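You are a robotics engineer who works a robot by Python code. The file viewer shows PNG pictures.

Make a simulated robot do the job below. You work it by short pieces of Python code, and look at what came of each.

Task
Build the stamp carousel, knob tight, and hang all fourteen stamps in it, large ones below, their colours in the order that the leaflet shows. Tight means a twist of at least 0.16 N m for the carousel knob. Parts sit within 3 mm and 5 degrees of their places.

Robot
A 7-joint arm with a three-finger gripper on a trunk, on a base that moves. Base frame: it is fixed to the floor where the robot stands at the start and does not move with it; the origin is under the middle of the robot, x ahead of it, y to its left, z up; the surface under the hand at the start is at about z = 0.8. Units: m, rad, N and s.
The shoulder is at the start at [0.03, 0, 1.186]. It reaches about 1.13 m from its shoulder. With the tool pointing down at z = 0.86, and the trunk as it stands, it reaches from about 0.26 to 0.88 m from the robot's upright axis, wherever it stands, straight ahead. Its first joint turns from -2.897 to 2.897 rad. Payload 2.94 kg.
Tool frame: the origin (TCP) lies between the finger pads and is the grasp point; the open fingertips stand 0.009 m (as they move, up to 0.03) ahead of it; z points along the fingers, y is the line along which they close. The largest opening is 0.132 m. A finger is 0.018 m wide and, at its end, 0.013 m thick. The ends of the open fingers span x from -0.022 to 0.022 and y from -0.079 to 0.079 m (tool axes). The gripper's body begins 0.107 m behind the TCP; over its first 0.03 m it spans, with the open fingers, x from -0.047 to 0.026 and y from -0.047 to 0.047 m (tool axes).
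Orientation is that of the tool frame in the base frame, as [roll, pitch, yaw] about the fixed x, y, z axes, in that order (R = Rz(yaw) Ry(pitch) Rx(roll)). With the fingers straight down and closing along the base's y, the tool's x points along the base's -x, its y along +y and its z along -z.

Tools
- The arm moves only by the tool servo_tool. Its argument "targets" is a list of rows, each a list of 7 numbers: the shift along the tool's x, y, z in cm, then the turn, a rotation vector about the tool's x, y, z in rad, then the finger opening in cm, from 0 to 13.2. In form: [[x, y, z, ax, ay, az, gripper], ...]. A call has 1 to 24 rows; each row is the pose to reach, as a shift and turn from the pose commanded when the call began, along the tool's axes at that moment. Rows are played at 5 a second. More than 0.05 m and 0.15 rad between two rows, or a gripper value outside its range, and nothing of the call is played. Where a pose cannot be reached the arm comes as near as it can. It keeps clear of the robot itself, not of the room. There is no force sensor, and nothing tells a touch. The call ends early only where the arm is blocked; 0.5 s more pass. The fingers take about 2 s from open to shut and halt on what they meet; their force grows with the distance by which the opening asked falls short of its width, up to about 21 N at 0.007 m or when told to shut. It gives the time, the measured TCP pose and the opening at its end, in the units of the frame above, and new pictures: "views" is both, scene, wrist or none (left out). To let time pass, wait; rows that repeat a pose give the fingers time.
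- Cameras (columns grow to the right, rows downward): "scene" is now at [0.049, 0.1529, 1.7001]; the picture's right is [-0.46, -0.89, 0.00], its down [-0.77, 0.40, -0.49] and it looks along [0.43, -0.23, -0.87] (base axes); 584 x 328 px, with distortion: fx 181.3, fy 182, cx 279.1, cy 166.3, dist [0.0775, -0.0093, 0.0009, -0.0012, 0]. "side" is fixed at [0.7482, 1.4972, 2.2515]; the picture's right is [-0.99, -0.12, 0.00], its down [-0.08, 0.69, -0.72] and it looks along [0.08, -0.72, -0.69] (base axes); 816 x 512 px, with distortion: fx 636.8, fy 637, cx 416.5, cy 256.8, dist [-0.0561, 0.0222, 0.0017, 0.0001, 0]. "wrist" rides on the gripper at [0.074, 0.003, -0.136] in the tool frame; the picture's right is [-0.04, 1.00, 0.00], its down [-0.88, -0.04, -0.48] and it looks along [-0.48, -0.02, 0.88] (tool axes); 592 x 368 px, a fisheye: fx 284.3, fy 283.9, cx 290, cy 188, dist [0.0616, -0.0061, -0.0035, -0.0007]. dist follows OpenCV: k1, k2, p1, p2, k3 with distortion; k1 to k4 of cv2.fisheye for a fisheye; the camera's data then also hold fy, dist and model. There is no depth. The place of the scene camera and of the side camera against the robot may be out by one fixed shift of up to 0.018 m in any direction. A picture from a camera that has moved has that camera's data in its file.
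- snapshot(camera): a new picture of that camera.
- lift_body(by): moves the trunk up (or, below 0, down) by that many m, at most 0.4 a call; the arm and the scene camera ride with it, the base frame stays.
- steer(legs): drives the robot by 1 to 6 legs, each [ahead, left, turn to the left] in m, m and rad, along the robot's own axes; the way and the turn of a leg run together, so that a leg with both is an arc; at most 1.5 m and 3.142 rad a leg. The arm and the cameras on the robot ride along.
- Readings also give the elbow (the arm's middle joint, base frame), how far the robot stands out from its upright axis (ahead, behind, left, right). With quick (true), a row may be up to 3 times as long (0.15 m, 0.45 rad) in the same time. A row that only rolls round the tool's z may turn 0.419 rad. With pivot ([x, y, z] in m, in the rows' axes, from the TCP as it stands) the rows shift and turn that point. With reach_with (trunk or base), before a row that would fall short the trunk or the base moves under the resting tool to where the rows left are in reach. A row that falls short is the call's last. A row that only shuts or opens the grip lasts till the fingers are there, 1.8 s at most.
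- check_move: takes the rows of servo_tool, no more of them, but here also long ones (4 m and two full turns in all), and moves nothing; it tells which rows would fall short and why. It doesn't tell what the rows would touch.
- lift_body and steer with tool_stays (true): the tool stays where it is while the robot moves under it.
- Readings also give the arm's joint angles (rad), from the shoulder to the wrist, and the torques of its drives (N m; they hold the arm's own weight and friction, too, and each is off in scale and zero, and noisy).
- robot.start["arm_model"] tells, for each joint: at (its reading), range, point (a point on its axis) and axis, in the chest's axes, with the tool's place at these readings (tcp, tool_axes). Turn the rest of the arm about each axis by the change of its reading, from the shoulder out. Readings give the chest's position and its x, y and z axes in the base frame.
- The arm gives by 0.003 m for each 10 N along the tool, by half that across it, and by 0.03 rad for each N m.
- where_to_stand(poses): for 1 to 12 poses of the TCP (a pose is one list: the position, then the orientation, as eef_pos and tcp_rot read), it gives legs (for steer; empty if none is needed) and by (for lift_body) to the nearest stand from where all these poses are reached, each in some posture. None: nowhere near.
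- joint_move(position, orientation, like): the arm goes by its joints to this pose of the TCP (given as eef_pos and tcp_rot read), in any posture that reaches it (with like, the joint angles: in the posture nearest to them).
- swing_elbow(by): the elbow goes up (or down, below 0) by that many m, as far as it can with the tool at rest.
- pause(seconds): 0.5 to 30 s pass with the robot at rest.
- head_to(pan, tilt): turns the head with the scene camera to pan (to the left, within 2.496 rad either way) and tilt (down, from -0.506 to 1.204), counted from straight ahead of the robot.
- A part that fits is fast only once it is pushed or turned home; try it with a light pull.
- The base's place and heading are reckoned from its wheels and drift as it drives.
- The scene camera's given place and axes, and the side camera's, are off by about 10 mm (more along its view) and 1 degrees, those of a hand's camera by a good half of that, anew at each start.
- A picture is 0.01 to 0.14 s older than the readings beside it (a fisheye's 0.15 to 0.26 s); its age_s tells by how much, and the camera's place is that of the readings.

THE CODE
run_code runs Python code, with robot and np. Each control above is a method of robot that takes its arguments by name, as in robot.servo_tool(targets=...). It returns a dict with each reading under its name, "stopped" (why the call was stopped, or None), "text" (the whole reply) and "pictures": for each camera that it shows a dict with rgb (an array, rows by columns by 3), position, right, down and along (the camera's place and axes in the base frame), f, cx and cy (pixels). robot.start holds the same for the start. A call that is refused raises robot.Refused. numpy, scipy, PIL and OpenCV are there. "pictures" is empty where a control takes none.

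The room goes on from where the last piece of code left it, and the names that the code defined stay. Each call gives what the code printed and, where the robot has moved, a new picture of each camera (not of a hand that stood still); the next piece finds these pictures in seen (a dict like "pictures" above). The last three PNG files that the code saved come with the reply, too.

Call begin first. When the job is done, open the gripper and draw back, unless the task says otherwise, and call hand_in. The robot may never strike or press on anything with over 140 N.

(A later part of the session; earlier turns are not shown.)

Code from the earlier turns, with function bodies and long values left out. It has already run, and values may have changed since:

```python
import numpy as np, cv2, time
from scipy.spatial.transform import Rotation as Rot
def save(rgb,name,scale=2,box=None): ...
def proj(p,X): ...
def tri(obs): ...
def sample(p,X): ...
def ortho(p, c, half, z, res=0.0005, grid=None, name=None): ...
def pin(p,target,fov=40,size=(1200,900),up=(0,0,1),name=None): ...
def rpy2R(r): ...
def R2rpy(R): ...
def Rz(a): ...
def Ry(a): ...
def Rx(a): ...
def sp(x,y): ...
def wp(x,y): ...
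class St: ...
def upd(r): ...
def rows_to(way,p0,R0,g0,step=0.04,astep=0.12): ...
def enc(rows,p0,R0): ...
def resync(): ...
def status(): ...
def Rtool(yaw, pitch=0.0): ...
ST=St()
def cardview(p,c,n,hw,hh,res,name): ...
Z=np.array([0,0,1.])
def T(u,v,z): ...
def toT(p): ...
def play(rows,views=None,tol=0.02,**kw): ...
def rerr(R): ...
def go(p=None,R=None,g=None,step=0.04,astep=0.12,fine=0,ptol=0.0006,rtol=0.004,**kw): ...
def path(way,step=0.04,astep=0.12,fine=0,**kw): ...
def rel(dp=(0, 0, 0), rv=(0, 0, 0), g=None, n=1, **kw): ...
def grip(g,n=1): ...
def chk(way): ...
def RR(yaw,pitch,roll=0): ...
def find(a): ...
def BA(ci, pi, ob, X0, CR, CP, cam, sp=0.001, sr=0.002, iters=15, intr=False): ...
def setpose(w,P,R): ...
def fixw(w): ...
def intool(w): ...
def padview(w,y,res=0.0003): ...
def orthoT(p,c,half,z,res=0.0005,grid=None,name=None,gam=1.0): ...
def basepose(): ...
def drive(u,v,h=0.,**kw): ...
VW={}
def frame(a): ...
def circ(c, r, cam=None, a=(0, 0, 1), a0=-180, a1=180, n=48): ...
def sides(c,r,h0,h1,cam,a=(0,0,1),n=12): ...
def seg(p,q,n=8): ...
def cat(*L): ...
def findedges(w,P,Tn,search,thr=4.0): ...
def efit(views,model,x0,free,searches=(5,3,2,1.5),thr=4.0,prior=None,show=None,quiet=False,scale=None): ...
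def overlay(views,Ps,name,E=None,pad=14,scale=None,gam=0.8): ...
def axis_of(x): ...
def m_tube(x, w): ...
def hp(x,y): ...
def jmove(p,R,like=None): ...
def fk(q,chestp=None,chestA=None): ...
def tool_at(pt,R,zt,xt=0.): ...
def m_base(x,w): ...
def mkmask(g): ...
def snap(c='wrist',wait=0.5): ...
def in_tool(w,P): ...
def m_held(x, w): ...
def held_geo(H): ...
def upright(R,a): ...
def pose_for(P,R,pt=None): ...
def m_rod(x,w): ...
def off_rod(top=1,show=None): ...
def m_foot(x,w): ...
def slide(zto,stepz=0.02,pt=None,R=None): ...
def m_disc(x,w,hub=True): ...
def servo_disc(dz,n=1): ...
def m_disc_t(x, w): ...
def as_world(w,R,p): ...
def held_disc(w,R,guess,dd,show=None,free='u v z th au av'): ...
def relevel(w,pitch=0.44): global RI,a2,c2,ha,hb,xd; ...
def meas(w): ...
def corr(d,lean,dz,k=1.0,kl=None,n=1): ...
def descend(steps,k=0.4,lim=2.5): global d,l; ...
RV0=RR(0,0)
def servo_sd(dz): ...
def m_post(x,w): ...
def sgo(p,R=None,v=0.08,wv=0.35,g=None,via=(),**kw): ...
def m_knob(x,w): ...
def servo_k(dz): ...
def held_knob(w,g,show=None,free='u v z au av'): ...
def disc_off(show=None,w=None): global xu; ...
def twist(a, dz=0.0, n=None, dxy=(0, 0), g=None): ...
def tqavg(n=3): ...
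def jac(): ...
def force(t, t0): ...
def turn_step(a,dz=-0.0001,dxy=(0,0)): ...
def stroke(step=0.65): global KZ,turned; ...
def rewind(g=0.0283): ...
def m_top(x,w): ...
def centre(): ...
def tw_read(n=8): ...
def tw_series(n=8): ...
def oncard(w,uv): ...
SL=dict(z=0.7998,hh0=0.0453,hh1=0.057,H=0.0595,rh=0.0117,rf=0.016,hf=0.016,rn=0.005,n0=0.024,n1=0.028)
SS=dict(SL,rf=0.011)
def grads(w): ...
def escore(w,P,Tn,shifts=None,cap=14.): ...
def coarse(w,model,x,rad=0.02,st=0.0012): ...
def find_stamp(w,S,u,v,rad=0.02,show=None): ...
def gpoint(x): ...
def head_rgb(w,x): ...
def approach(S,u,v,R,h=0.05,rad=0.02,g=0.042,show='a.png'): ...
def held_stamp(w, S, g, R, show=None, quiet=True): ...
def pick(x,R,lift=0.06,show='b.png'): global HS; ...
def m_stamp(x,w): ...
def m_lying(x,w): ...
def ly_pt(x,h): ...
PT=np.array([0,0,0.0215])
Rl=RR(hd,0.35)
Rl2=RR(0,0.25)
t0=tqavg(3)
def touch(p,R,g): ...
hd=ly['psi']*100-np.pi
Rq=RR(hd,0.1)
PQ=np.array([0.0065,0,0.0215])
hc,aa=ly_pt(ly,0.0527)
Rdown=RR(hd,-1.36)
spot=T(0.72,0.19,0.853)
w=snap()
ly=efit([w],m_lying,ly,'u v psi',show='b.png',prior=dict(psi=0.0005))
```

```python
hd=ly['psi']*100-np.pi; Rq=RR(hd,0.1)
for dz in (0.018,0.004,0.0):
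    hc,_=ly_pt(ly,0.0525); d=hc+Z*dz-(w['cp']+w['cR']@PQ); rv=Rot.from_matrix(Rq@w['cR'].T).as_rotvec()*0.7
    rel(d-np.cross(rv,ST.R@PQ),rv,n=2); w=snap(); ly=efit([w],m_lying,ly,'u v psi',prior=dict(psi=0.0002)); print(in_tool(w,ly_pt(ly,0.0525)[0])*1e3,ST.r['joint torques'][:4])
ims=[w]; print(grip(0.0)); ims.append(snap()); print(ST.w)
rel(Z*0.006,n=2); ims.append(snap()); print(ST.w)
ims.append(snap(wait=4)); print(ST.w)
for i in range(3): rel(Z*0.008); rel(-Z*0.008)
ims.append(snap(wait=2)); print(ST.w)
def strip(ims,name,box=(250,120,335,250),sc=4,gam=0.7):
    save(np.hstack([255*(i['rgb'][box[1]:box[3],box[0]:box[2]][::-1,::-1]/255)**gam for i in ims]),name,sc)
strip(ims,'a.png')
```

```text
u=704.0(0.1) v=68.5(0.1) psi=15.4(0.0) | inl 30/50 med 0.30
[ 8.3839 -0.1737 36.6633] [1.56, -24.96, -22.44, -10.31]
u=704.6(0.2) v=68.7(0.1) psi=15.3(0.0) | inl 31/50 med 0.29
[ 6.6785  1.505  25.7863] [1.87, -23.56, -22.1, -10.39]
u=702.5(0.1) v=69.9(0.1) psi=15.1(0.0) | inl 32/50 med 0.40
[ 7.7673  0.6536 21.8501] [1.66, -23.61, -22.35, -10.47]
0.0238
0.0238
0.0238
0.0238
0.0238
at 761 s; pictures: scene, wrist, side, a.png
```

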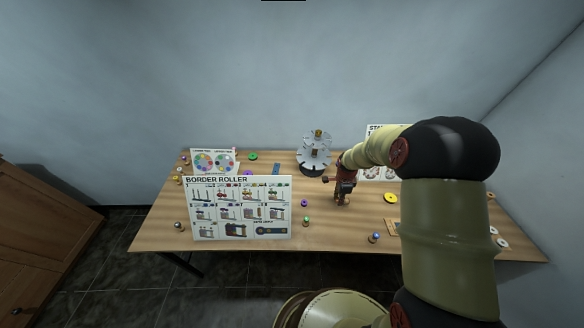

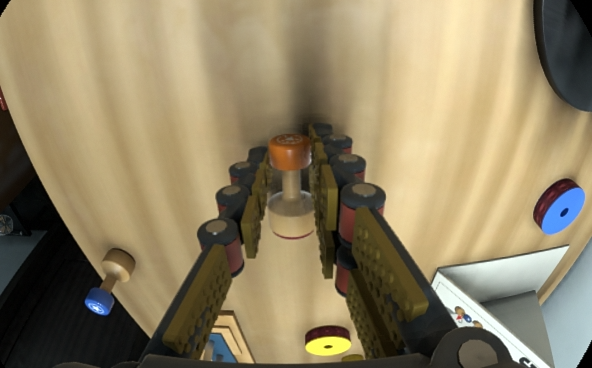

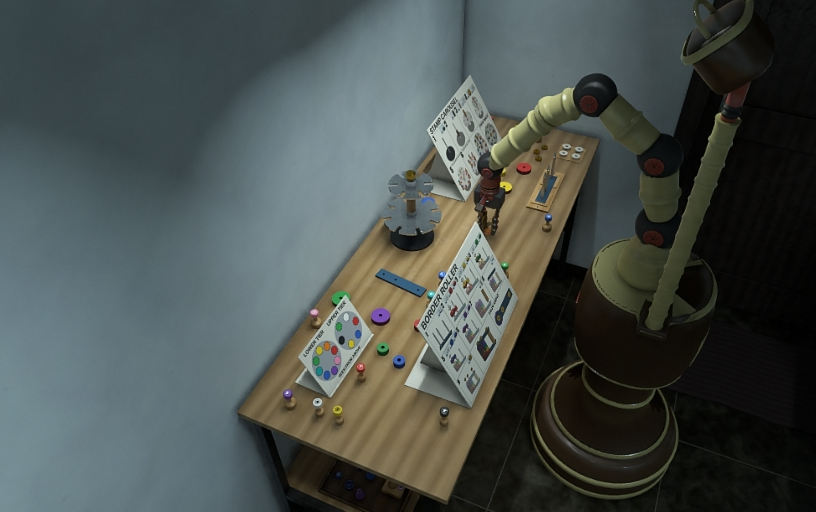

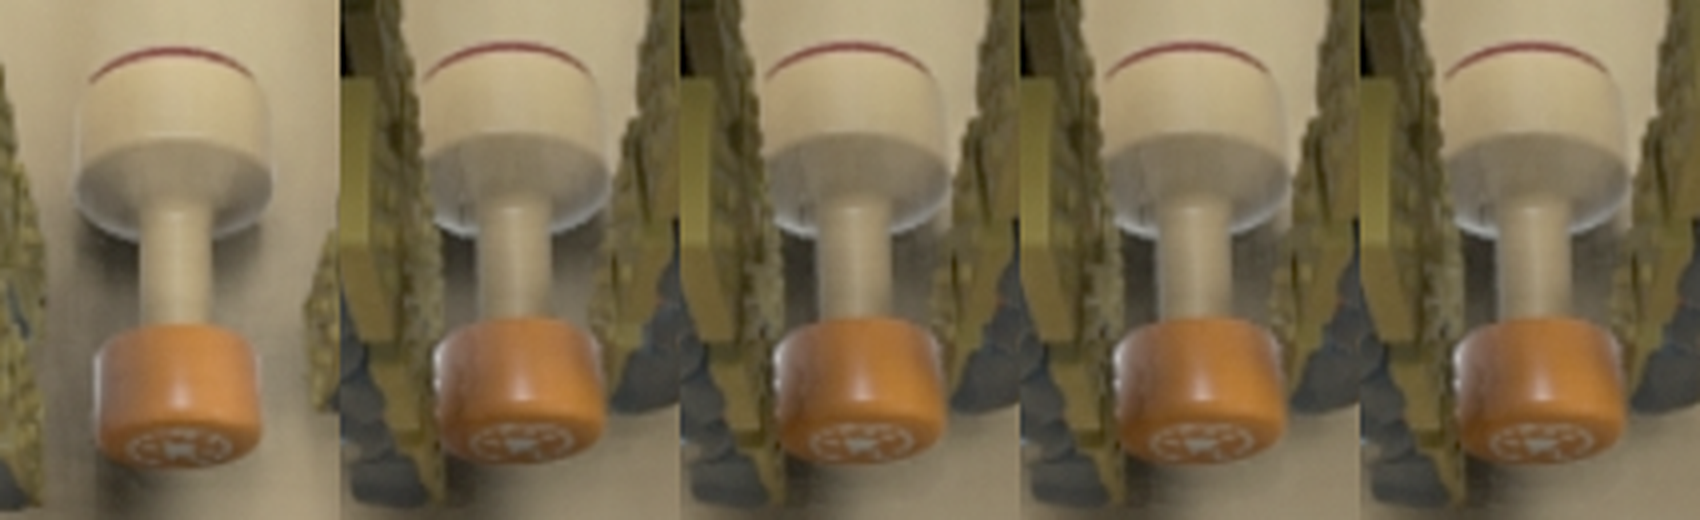

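```python
hd=-np.pi/2; Rdown=RR(hd,-1.36); spot=T(0.72,0.19,0.853)
PQ=np.array([0.007,0,0.0217])
sgo(T(0.71,0.15,0.85)-RR(hd,-0.2)@PQ,RR(hd,-0.2),v=0.05,wv=0.25)
sgo(T(0.72,0.19,0.875)-RR(hd,-0.8)@PQ,RR(hd,-0.8),v=0.05,wv=0.25); status()
sgo(T(0.72,0.19,0.878)-Rdown@PQ,Rdown,v=0.05,wv=0.25); w=snap(); status()
sd=snap('side',0); save(sd['rgb'],'a.png',6,(410,140,560,300))
x=efit([w],m_stamp,dict(SL,u=0.72,v=0.19-0.009,z=0.826,au=0,av=0.17,neck=1,n0=0.026,n1=0.038),'u v z au av',searches=(8,5,3,2),prior=dict(z=0.003),show='b.png')
```

```text
t 765.8 p [ 0.7378 -0.058   0.8849] err mm [ 0.5429  2.0113 -0.197 ] rot err [-0.005  -0.0025 -0.0003] w 0.0 
 q [0.389, 0.37, 0.599, 1.541, 0.824, 1.141, 0.637] tq [1.22, -26.84, -22.95, -9.59, 0.94, 1.34, -0.01] 
 base [0.2082, 0.1292, -0.296] trunk [-0.148, 0.392] elbow [0.4561, -0.0627, 1.3839]
t 769.2 p [ 0.7369 -0.0623  0.8757] err mm [ 0.3318 -0.1565  0.0046] rot err [0.0002 0.0038 0.0009] w 0.0 
 q [0.504, 0.677, 0.611, 1.363, 1.044, 1.599, 0.428] tq [1.88, -30.04, -21.74, -7.0, 1.02, 2.18, 0.03] 
 base [0.2082, 0.1292, -0.296] trunk [-0.148, 0.392] elbow [0.4899, -0.1432, 1.2811]
u=704.8(0.3) v=175.6(0.7) z=833.2(0.4) au=194.6(6.9) av=118.4(25.8) | inl 13/78 med 0.24
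at 769 s; pictures: scene, wrist, side, a.png, b.png
```

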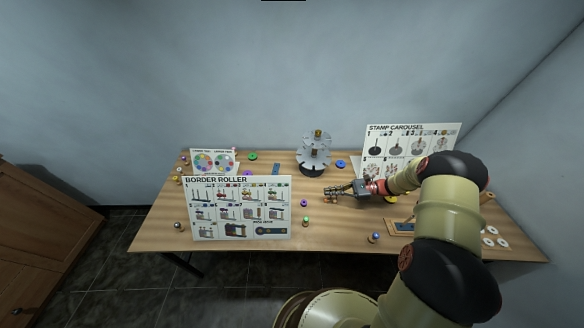

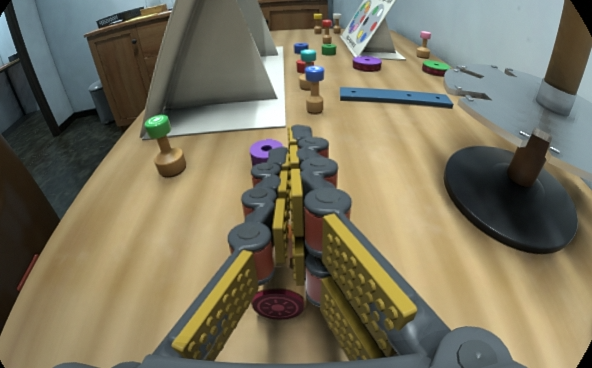

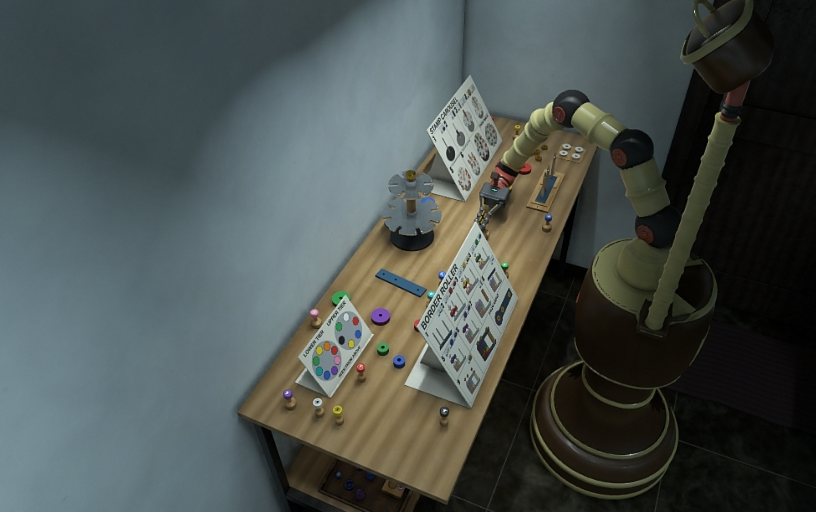

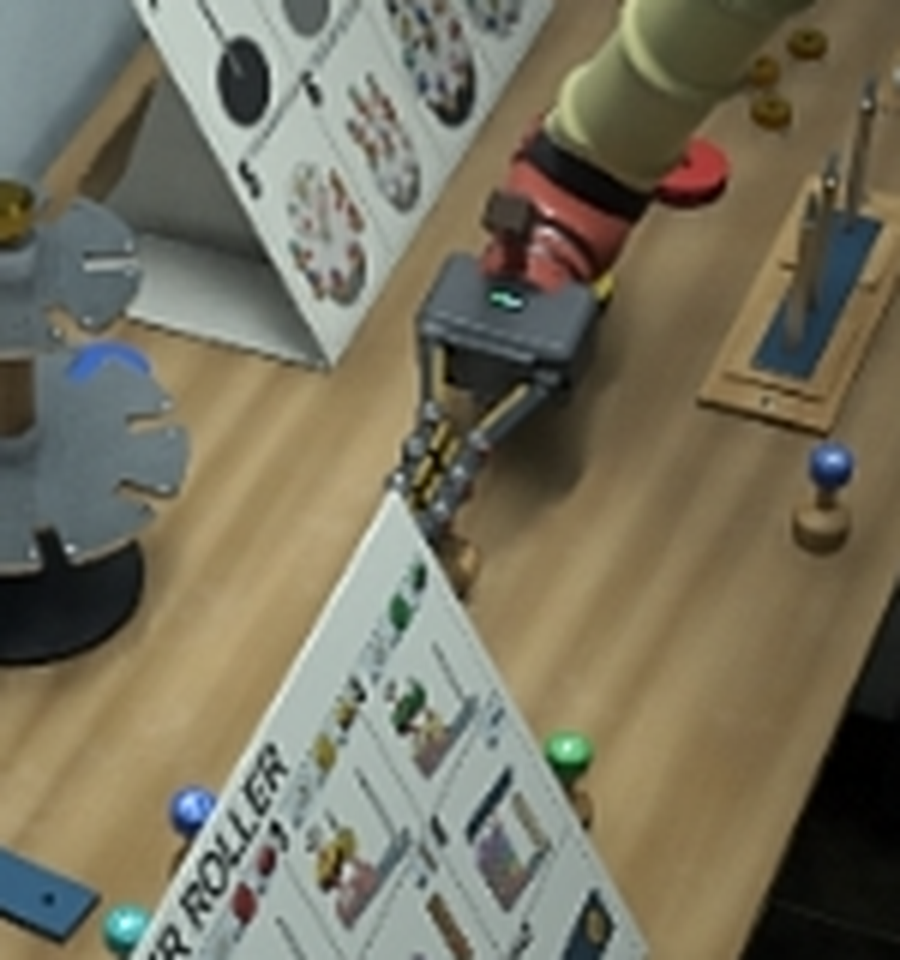

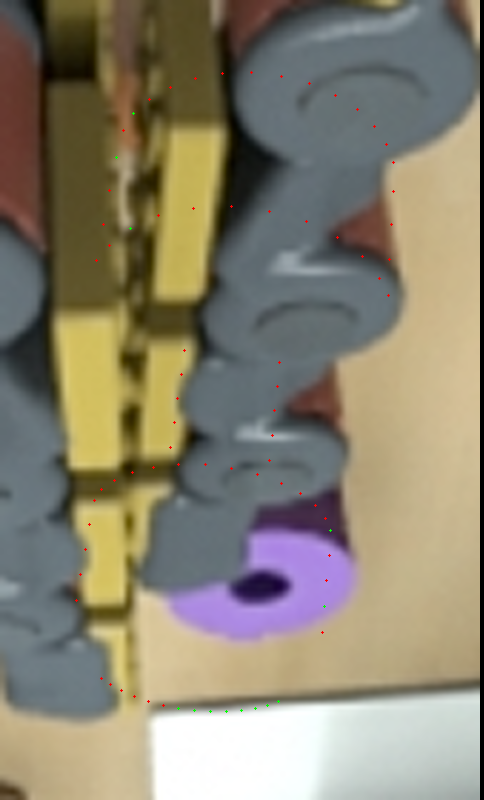

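```python
sgo(T(0.72,0.17,0.93)-RR(hd,-1.1)@PQ,RR(hd,-1.1),v=0.08,g=0.05)
sgo(T(0.71,0.15,0.90)-RR(hd,0.0)@PQ,RR(hd,0.0),v=0.08,wv=0.42); w=snap(); status()
orthoT(w,(0.71,0.14),(0.08,0.11),0.8135,0.0002,0.01,'a.png')
```

```text
t 774.0 p [ 0.7175 -0.0804  0.9207] err mm [-2.077   1.8071 -1.    ] rot err [ 0.0024 -0.0024  0.0007] w 0.0499 
 q [0.101, 0.131, 0.527, 1.705, 0.005, 0.773, 1.484] tq [2.21, -22.52, -22.35, -12.04, 0.05, -0.12, -0.1] 
 base [0.2082, 0.1292, -0.296] trunk [-0.148, 0.392] elbow [0.4186, 0.0427, 1.4555]
at 774 s; pictures: scene, wrist, side, a.png
```

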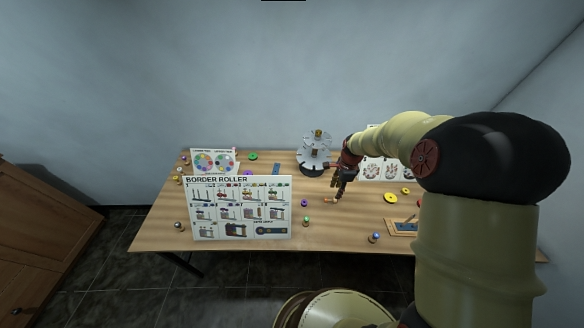

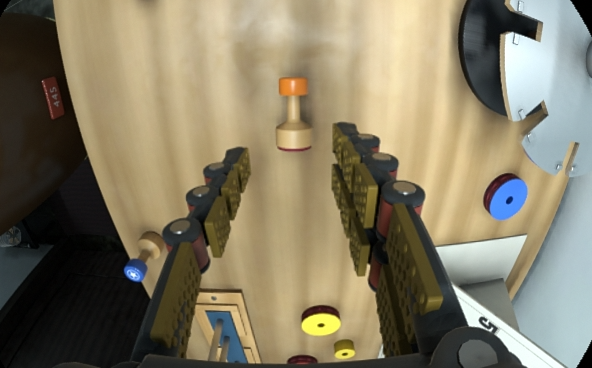

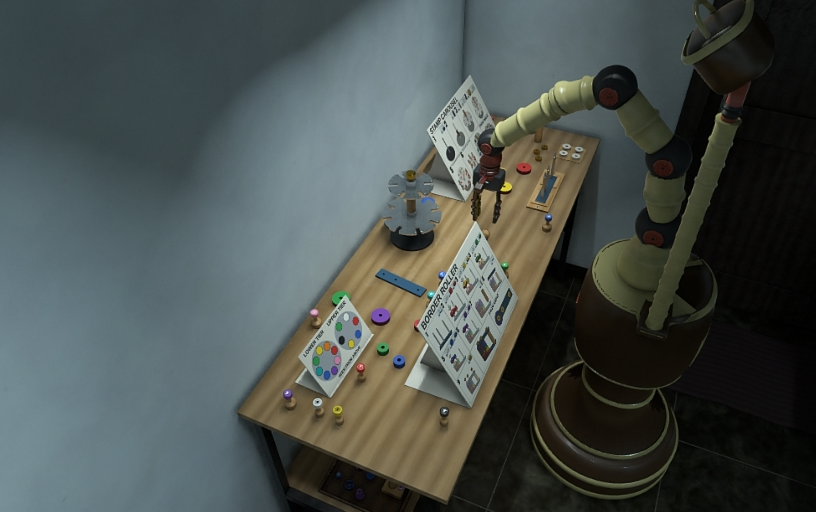

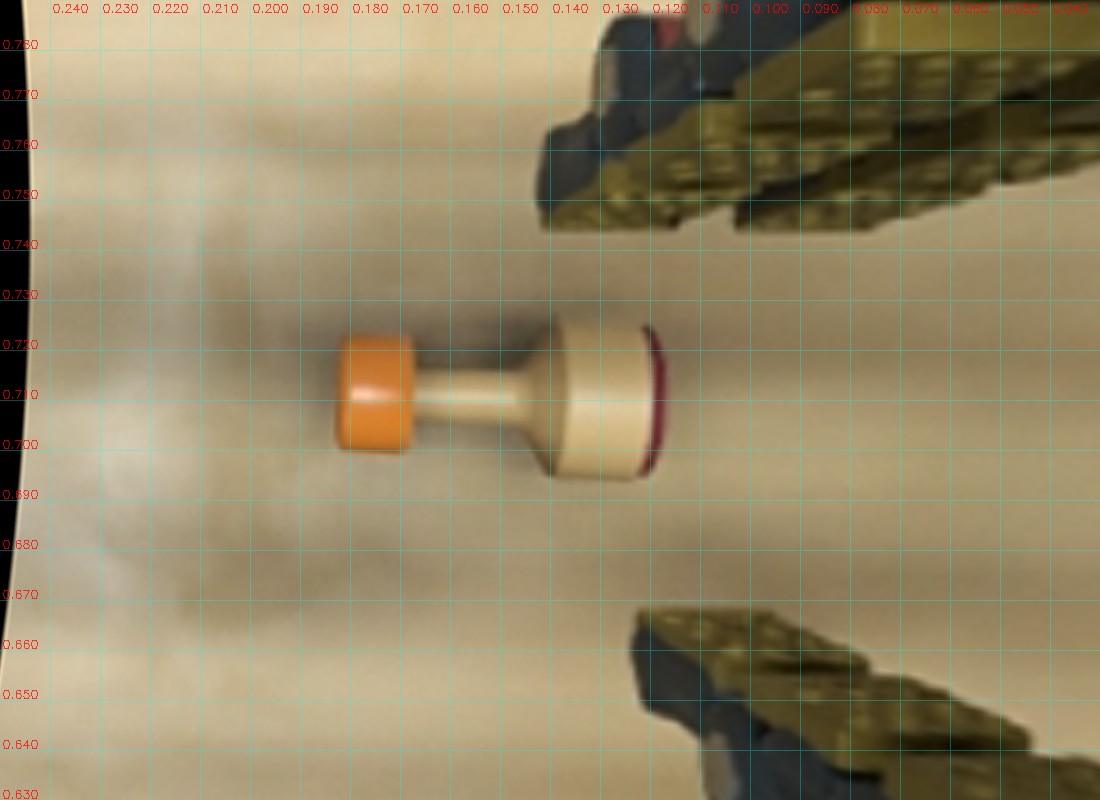

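```python
import inspect
print(SL,SS)
status()
```

```text
{'z': 0.7995, 'hh0': 0.0463, 'hh1': 0.0585, 'H': 0.062, 'rh': 0.0117, 'rf': 0.0158, 'hf': 0.0188, 'rn': 0.005, 'n0': 0.024, 'n1': 0.028} {'z': 0.7995, 'hh0': 0.0463, 'hh1': 0.0585, 'H': 0.062, 'rh': 0.0117, 'rf': 0.011, 'hf': 0.0188, 'rn': 0.005, 'n0': 0.024, 'n1': 0.028}
t 774.0 p [ 0.7175 -0.0804  0.9207] err mm [-2.077   1.8071 -1.    ] rot err [ 0.0024 -0.0024  0.0007] w 0.0499 
 q [0.101, 0.131, 0.527, 1.705, 0.005, 0.773, 1.484] tq [2.21, -22.52, -22.35, -12.04, 0.05, -0.12, -0.1] 
 base [0.2082, 0.1292, -0.296] trunk [-0.148, 0.392] elbow [0.4186, 0.0427, 1.4555]
at 774 s; pictures: none, as the robot has not moved
```

```python
w=snap()
xo=dict(SL,u=0.709,v=0.121,psi=0.0153)
xo=efit([w],m_lying,xo,'u v psi',show='a.png')
print(xo)
save(w['rgb'],'b.png',2)
import dis
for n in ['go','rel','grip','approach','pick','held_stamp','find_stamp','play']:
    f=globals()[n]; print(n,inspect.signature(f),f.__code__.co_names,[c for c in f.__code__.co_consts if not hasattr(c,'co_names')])
```

```text
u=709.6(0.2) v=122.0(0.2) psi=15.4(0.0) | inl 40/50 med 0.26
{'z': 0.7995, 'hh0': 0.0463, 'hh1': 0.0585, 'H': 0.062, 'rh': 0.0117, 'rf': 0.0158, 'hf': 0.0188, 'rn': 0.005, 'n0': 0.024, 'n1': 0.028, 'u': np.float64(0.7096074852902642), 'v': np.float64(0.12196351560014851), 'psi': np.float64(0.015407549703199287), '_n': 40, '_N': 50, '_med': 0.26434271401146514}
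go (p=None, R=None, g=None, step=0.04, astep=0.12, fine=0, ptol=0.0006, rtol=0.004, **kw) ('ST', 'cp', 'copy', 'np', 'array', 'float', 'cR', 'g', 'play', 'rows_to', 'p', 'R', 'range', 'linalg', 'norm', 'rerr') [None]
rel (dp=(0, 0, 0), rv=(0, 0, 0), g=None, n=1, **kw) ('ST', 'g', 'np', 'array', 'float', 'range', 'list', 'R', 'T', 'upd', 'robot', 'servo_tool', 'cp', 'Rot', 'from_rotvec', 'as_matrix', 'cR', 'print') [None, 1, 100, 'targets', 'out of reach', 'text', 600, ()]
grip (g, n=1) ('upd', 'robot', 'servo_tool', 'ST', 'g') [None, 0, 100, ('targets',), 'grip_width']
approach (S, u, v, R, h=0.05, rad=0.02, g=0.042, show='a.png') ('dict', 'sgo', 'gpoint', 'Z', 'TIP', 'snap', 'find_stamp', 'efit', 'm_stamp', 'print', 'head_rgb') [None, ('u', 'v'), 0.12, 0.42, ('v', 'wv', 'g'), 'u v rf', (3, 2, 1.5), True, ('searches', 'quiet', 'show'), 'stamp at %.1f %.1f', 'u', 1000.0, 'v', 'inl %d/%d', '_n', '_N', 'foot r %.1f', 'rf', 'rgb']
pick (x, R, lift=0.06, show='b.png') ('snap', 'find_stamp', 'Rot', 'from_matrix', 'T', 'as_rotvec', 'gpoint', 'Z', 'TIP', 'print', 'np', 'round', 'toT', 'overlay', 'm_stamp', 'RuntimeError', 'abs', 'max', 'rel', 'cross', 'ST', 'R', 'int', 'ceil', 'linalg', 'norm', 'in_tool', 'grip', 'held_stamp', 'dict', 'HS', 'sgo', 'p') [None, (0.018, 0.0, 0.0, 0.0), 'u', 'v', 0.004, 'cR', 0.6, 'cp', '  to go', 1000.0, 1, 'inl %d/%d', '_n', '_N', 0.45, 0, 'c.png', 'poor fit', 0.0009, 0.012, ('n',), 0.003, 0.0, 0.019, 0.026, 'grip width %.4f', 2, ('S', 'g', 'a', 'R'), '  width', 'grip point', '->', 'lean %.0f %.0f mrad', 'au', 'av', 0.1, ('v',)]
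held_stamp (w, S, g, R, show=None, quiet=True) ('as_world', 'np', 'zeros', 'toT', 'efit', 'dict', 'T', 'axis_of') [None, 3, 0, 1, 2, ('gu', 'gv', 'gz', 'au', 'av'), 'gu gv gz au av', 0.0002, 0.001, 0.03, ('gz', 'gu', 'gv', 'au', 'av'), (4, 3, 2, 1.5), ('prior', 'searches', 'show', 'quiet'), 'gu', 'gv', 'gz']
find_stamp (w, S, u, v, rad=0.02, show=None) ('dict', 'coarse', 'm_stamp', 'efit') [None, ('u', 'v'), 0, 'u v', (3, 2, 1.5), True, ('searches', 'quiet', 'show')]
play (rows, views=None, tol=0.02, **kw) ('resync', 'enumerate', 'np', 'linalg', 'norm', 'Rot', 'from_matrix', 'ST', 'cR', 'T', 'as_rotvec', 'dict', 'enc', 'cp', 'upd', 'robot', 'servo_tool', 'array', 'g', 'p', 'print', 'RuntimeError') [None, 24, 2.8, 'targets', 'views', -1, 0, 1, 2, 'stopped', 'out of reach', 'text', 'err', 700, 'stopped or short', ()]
at 775 s; pictures: scene, wrist, side, a.png, b.png
```

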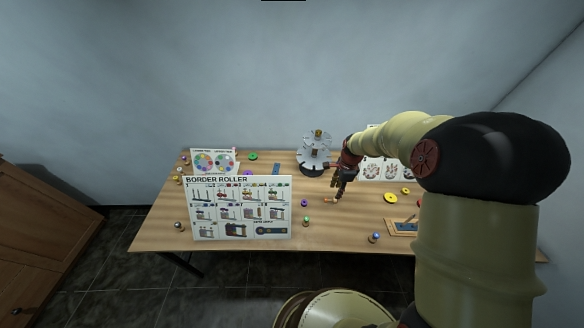

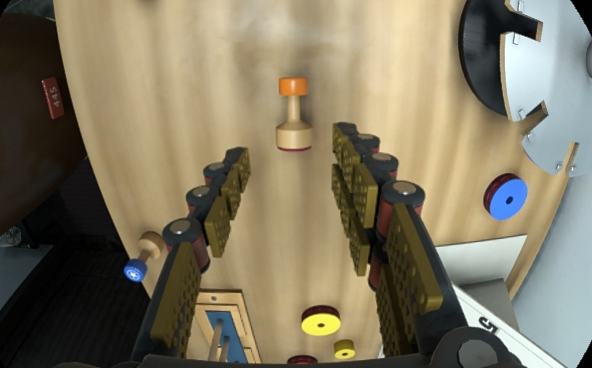

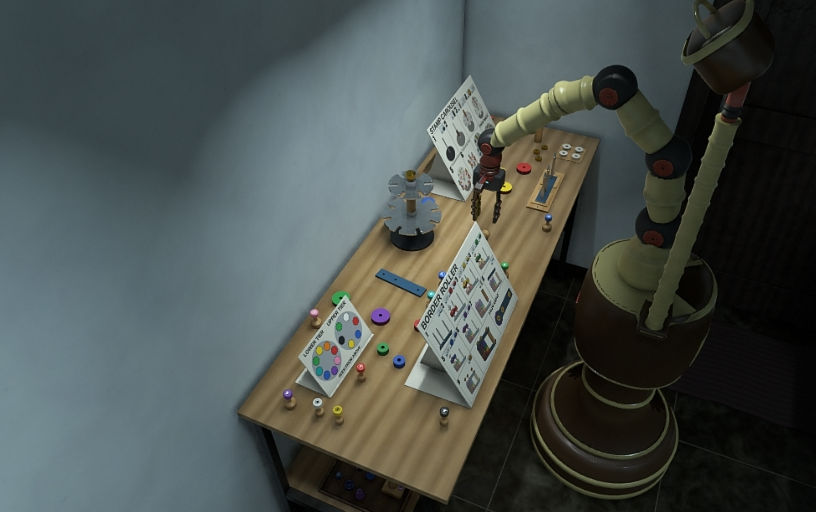

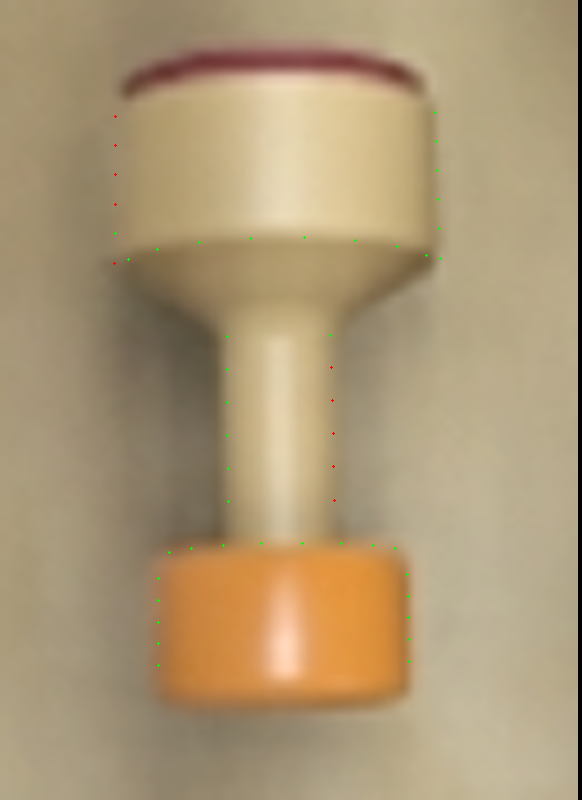

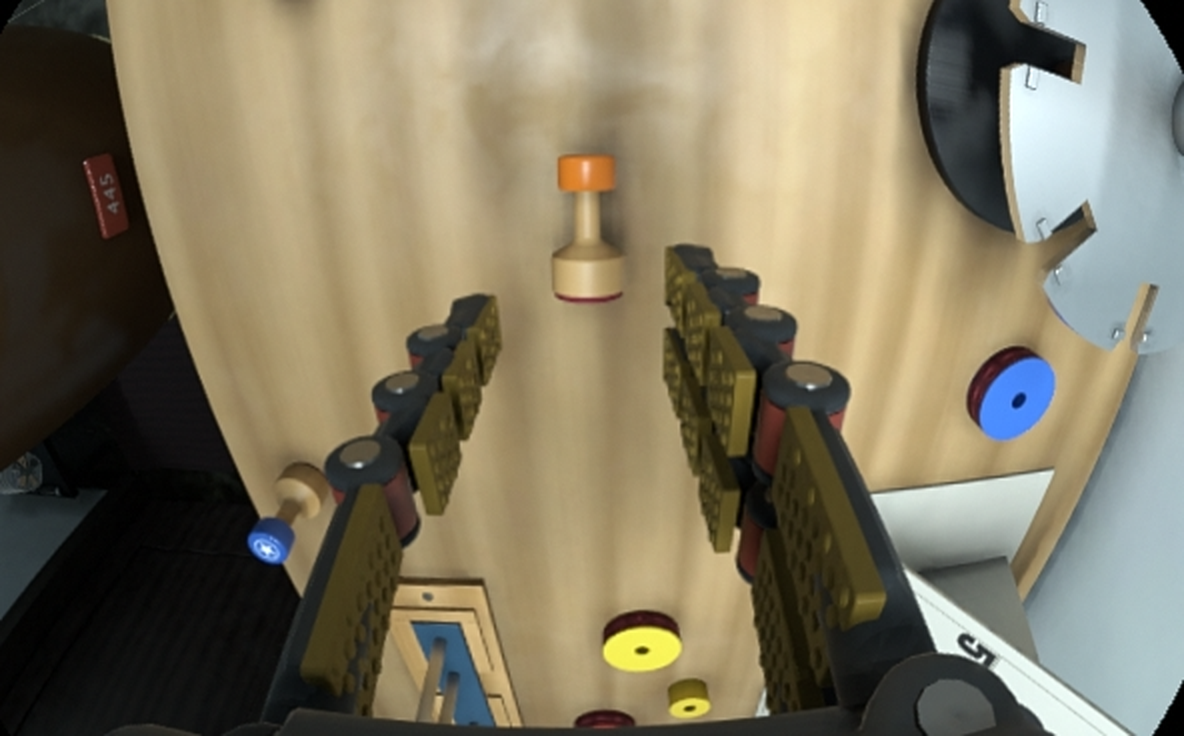

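```python
Rl=RR(xo['psi']*100-np.pi,0)
hp,a=ly_pt(xo,0.054)
tgt=hp.copy(); tgt[2]=0.8315
sgo(tgt+Z*0.03,Rl,g=0.04)
w=snap(); xo=efit([w],m_lying,xo,'u v psi')
hp,a=ly_pt(xo,0.054); print(in_tool(w,hp)*1e3, w['cR'].T@a)
tgt=hp.copy(); tgt[2]=0.8345
d=tgt-w['cp']; rel(d,n=3)
w=snap(); xo=efit([w],m_lying,xo,'u v psi',show='a.png')
hp,a=ly_pt(xo,0.054); print(in_tool(w,hp)*1e3, w['cR'].T@a, toT(w['cp']),toT(ST.p))
save(w['rgb'],'b.png',4,(200,90,390,260))
```

```text
u=710.3(0.3) v=121.0(0.2) psi=15.7(0.1) | inl 25/50 med 0.63
[ 2.6266 -1.3534 48.8737] [ 0.9971 -0.0235  0.0717]
u=711.1(0.1) v=120.7(0.1) psi=15.7(0.0) | inl 32/50 med 0.51
[-0.2568 -0.0042 25.4974] [ 0.9972 -0.0199  0.0726] [0.7113 0.1748 0.8367] [0.711  0.1773 0.837 ]
at 778 s; pictures: scene, wrist, side, a.png, b.png
```

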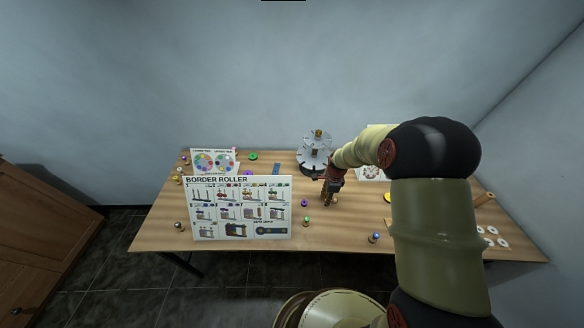

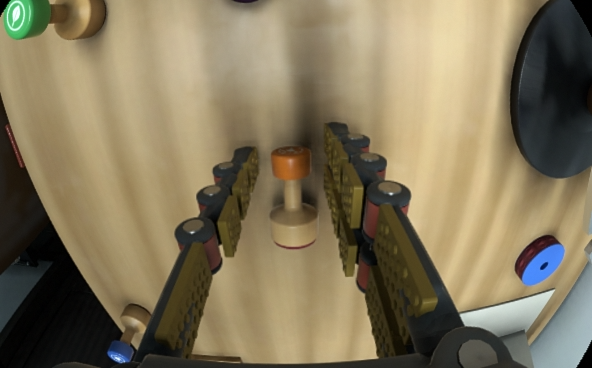

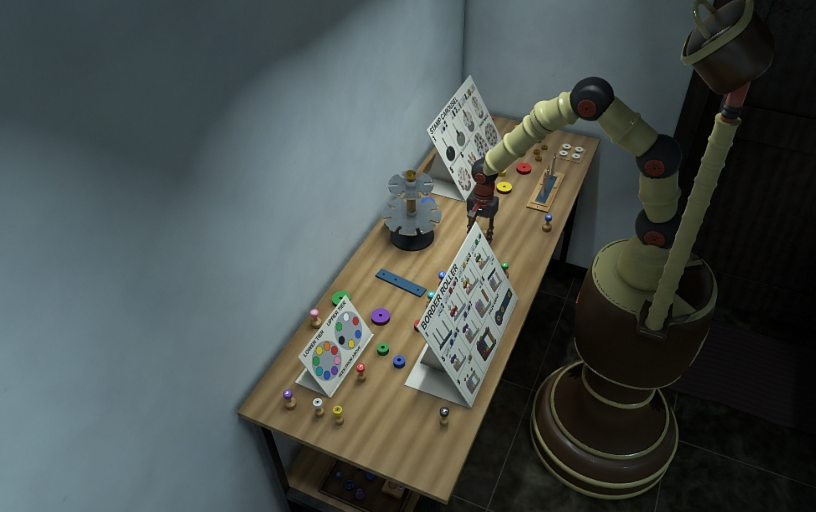

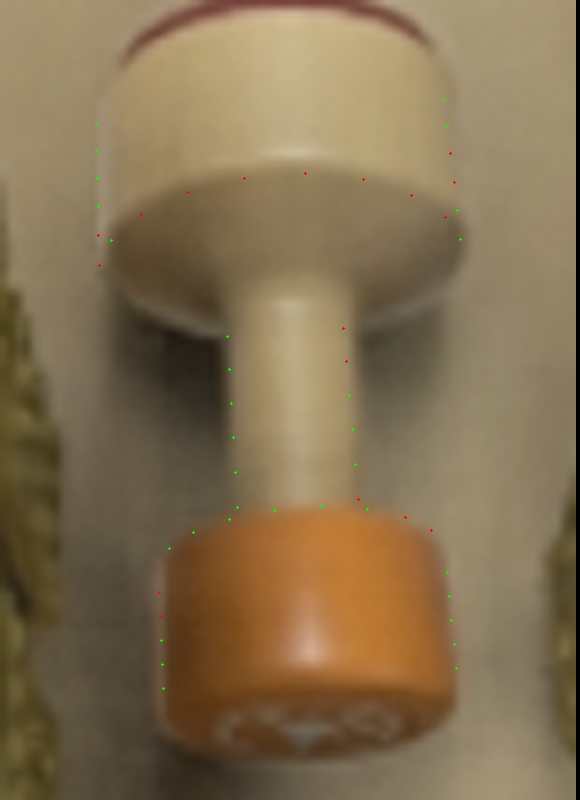

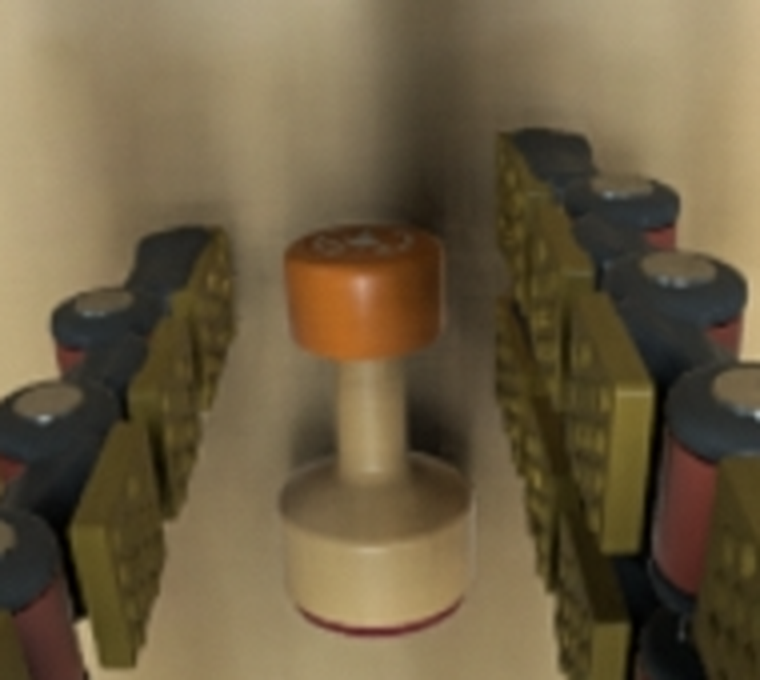

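```python
t0=tqavg(2)
rel(-Z*0.0053,n=2)
w0=snap(); xo=efit([w0],m_lying,xo,'u v psi')
hp,a=ly_pt(xo,0.054); print(in_tool(w0,hp)*1e3, toT(w0['cp']),toT(ST.p), force(tqavg(2),t0))
grip(0.0195,2); print(ST.w)
w1=snap()
rel(Z*0.005,n=3); print(ST.w)
w2=snap()
upd(robot.pause(seconds=3)); w3=snap(); print(ST.w)
strip([w0,w1,w2,w3],'b.png',box=(250,120,335,260))
```

```text
u=709.5(0.2) v=121.8(0.1) psi=15.3(0.0) | inl 28/50 med 0.55
[-1.1595 -0.2359 20.8342] [0.712  0.1768 0.8321] [0.711  0.1773 0.8318] [-0.1064 -0.0761  0.7205]
0.0236
0.0236
0.0236
at 788 s; pictures: scene, wrist, side, b.png
```

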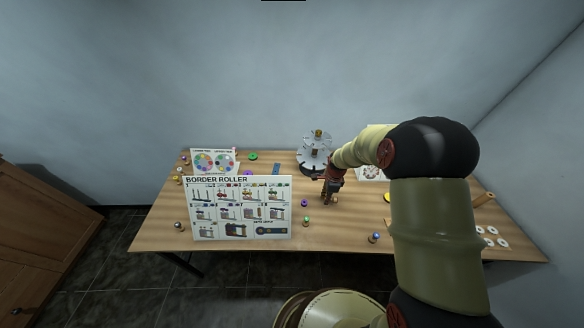

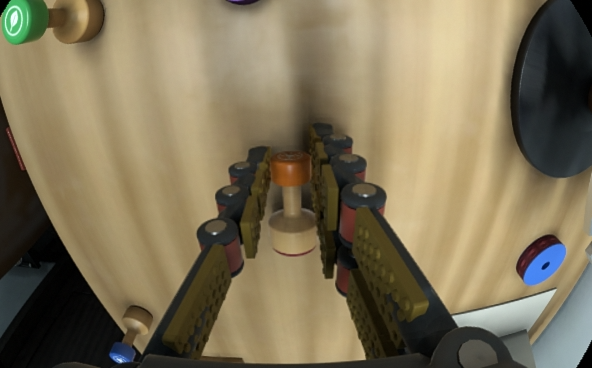

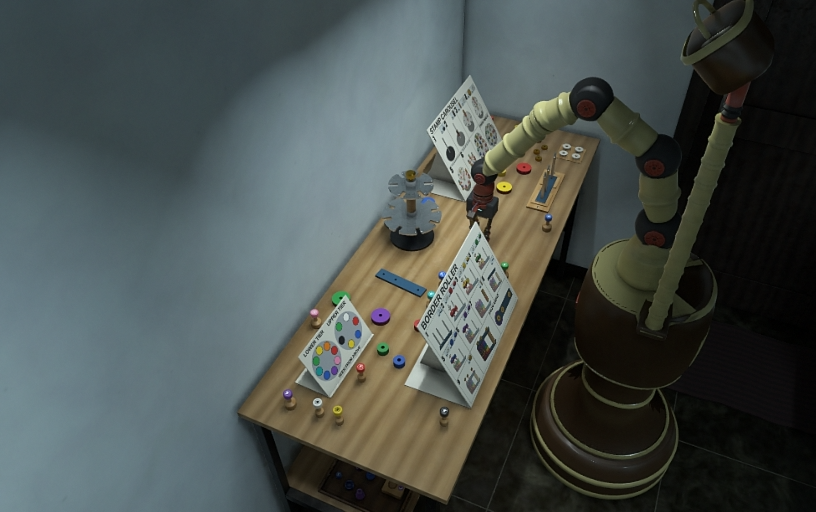

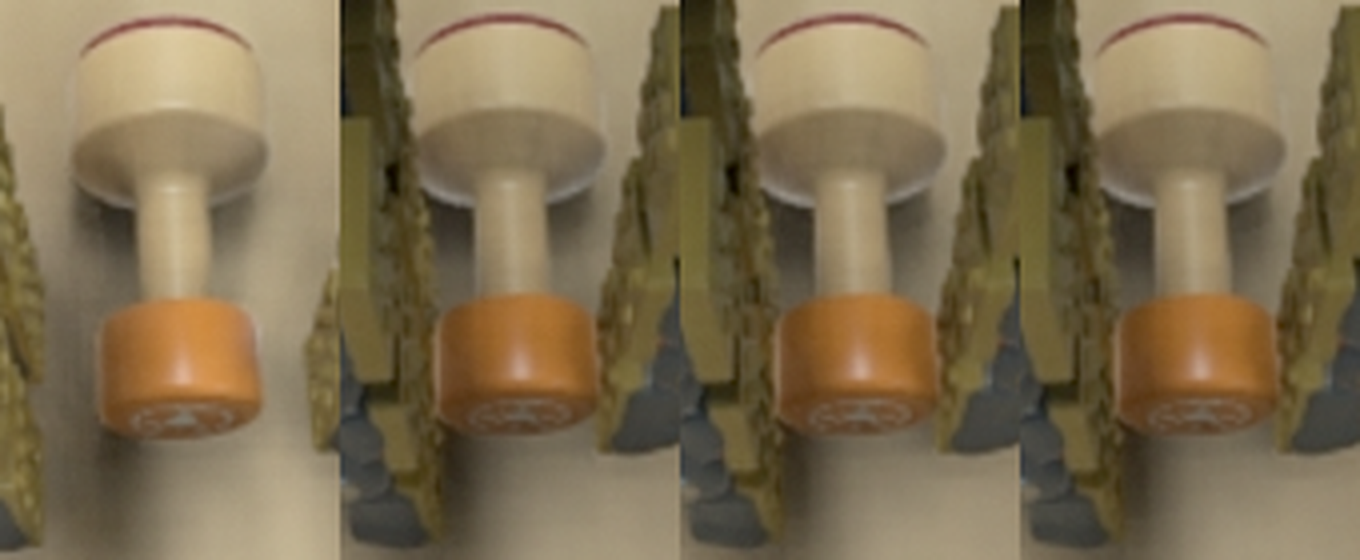

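```python
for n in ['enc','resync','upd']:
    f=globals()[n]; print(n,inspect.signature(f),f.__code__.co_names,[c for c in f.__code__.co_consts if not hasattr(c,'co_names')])
hT=in_tool(w0,hp); aT=w0['cR'].T@a   # head point and axis in tool
def low_z(p,R):
    aa=R@aT; c=p+R@hT-aa*0.054
    return c[2]-0.0158*np.sqrt(1-aa[2]**2)
yl=xo['psi']*100-np.pi
def pose_sw(pt,clr=0.004,uv=(0.711,0.177)):
    R=RR(yl,pt); p=T(uv[0],uv[1],0.9)-R@hT
    p[2]+=0.7995+clr-low_z(p,R); return p,R
for pt in np.arange(0,-1.35,-0.15):
    p,R=pose_sw(pt); tip=min((p+R@np.array([s*0.022,0,0.03]))[2] for s in (1,-1)); print(round(pt,2),toT(p),round(tip,4), 'lean',np.degrees(np.arccos((R@aT)[2])).round(1))
ims=[w3]
for pt in (-0.15,-0.3):
    p,R=pose_sw(pt); sgo(p,R,v=0.03,wv=0.2); ims.append(snap()); print(pt,ST.w,toT(ST.p))
strip(ims,'b.png',box=(250,120,335,260))
```

```text
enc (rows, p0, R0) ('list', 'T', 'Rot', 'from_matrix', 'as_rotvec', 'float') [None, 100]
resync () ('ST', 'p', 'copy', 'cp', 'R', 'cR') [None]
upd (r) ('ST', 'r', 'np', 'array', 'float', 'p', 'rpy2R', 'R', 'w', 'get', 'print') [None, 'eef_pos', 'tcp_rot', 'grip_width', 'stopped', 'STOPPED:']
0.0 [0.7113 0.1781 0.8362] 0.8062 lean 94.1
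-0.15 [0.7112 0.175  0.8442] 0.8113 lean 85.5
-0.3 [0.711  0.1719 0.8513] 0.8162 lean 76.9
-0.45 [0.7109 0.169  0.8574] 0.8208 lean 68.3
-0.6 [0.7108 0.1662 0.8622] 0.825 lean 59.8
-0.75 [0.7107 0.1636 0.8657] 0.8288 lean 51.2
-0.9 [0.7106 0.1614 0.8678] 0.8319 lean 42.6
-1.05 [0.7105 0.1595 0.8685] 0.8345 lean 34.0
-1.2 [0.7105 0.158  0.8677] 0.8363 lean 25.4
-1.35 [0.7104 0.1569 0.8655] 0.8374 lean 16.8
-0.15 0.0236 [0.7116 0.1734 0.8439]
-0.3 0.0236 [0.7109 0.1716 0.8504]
at 791 s; pictures: scene, wrist, side, b.png
```

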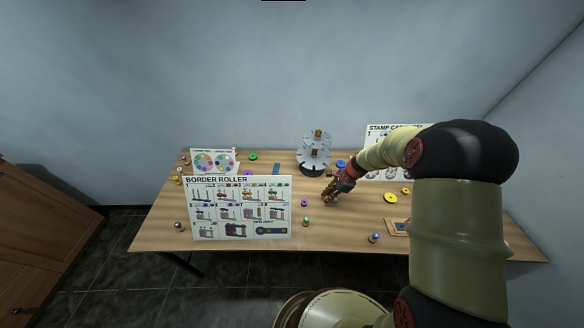

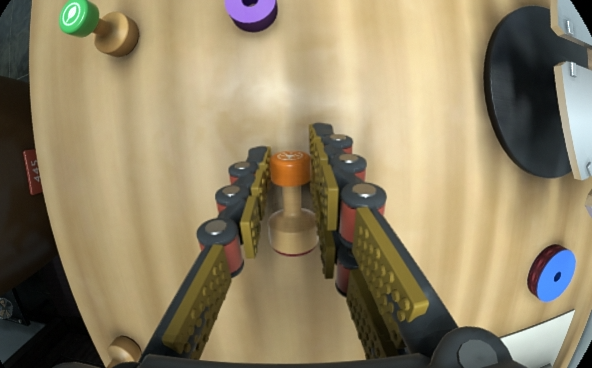

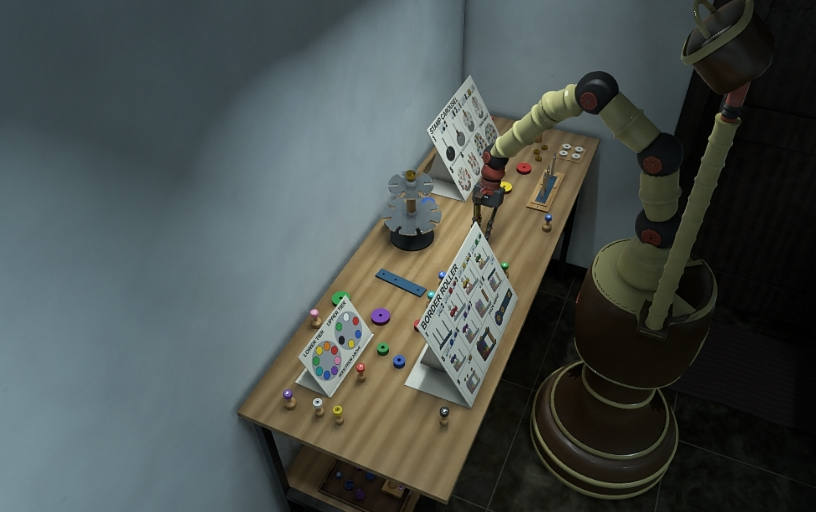

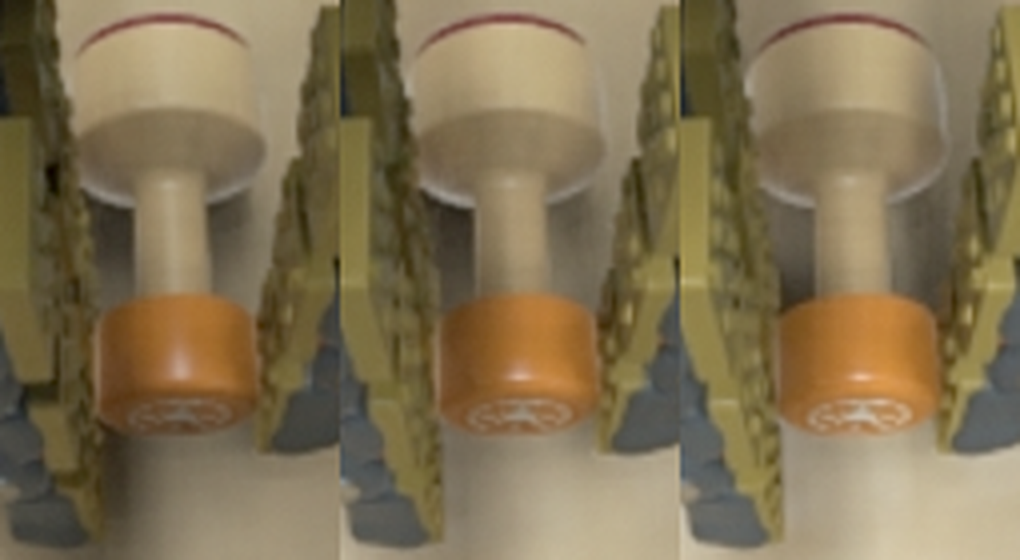

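```python
ims=[ims[-1]]
for pt in (-0.5,-0.7,-0.9,-1.05):
    p,R=pose_sw(pt); sgo(p,R,v=0.03,wv=0.2); ims.append(snap()); print(pt,ST.w,toT(ST.p))
    if abs(ST.w-0.0236)>0.0006: break
strip(ims,'b.png',box=(250,120,335,260),sc=3); status()
```

```text
-0.5 0.0236 [0.7118 0.1684 0.8596]
-0.7 0.0236 [0.7085 0.1654 0.8653]
-0.9 0.0236 [0.7098 0.1609 0.8679]
-1.05 0.0236 [0.7117 0.1589 0.8673]
t 799.5 p [ 0.7261 -0.0676  0.8673] err mm [ 0.9368 -0.9377 -1.1819] rot err [ 0.0053 -0.0001 -0.0022] w 0.0236 
 q [0.487, 0.485, 0.661, 1.452, 0.953, 1.332, 0.501] tq [1.6, -27.93, -22.37, -8.76, 0.97, 1.92, -0.07] 
 base [0.2082, 0.1292, -0.296] trunk [-0.148, 0.392] elbow [0.4674, -0.1105, 1.3351]
at 800 s; pictures: scene, wrist, side, b.png
```

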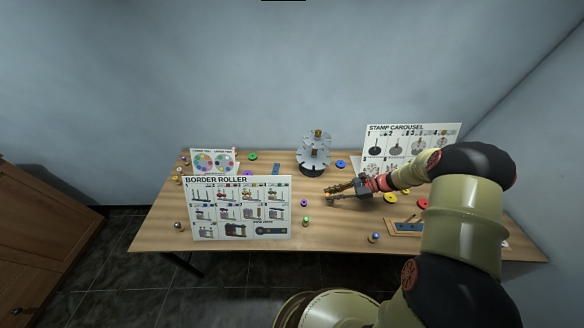

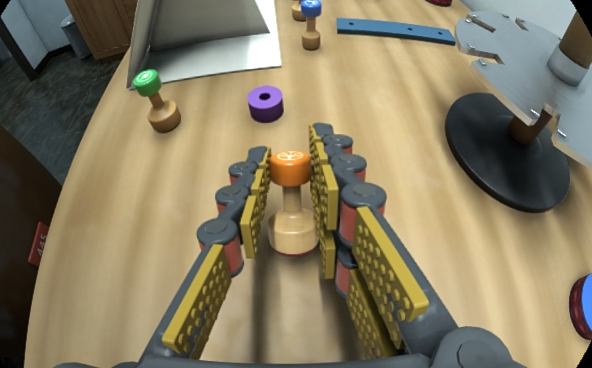

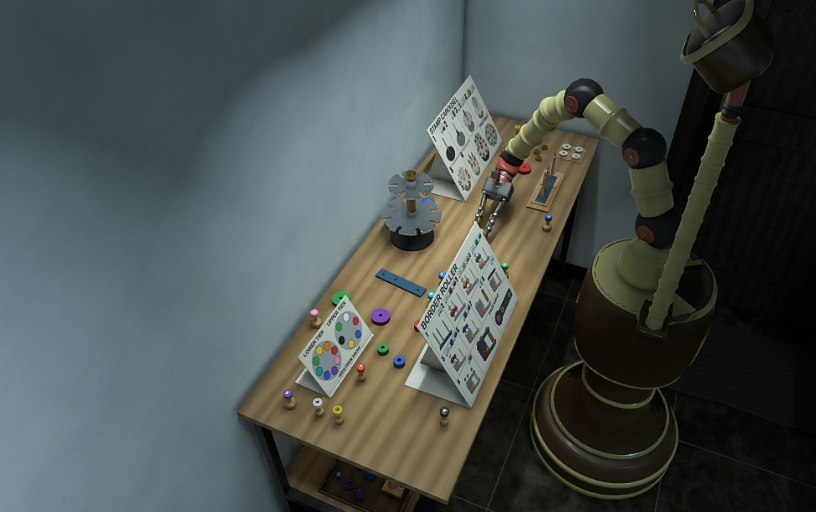

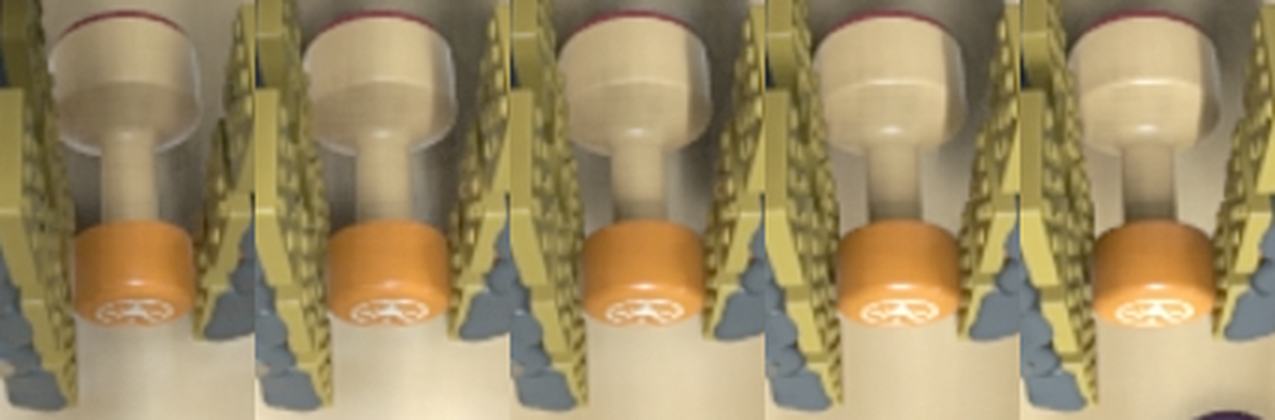

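```python
ims=[ims[-1]]
for pt,uv,cl in ((-1.2,(0.722,0.19),0.004),(-1.38,(0.728,0.195),0.004),(-1.38,(0.728,0.195),0.001)):
    p,R=pose_sw(pt,cl,uv); sgo(p,R,v=0.03,wv=0.2); ims.append(snap()); print(pt,ST.w,toT(ST.p),low_z(ST.p,ST.R))
    if abs(ST.w-0.0236)>0.0006: break
strip(ims,'b.png',box=(250,120,335,275),sc=3); status()
```

```text
-1.2 0.0236 [0.7217 0.1712 0.8674] 0.8032105124650697
-1.38 0.0236 [0.7285 0.1745 0.8651] 0.8035896354697943
-1.38 0.0236 [0.7266 0.1754 0.8613] 0.8000241248789646
t 804.2 p [ 0.7453 -0.0565  0.8613] err mm [-0.6274  0.8331 -0.5407] rot err [0.0032 0.0001 0.0031] w 0.0236 
 q [0.496, 0.688, 0.66, 1.328, 1.096, 1.59, 0.415] tq [1.66, -29.43, -21.37, -8.01, 1.0, 2.34, -0.1] 
 base [0.2082, 0.1292, -0.296] trunk [-0.148, 0.392] elbow [0.4959, -0.1419, 1.267]
at 804 s; pictures: scene, wrist, side, b.png
```

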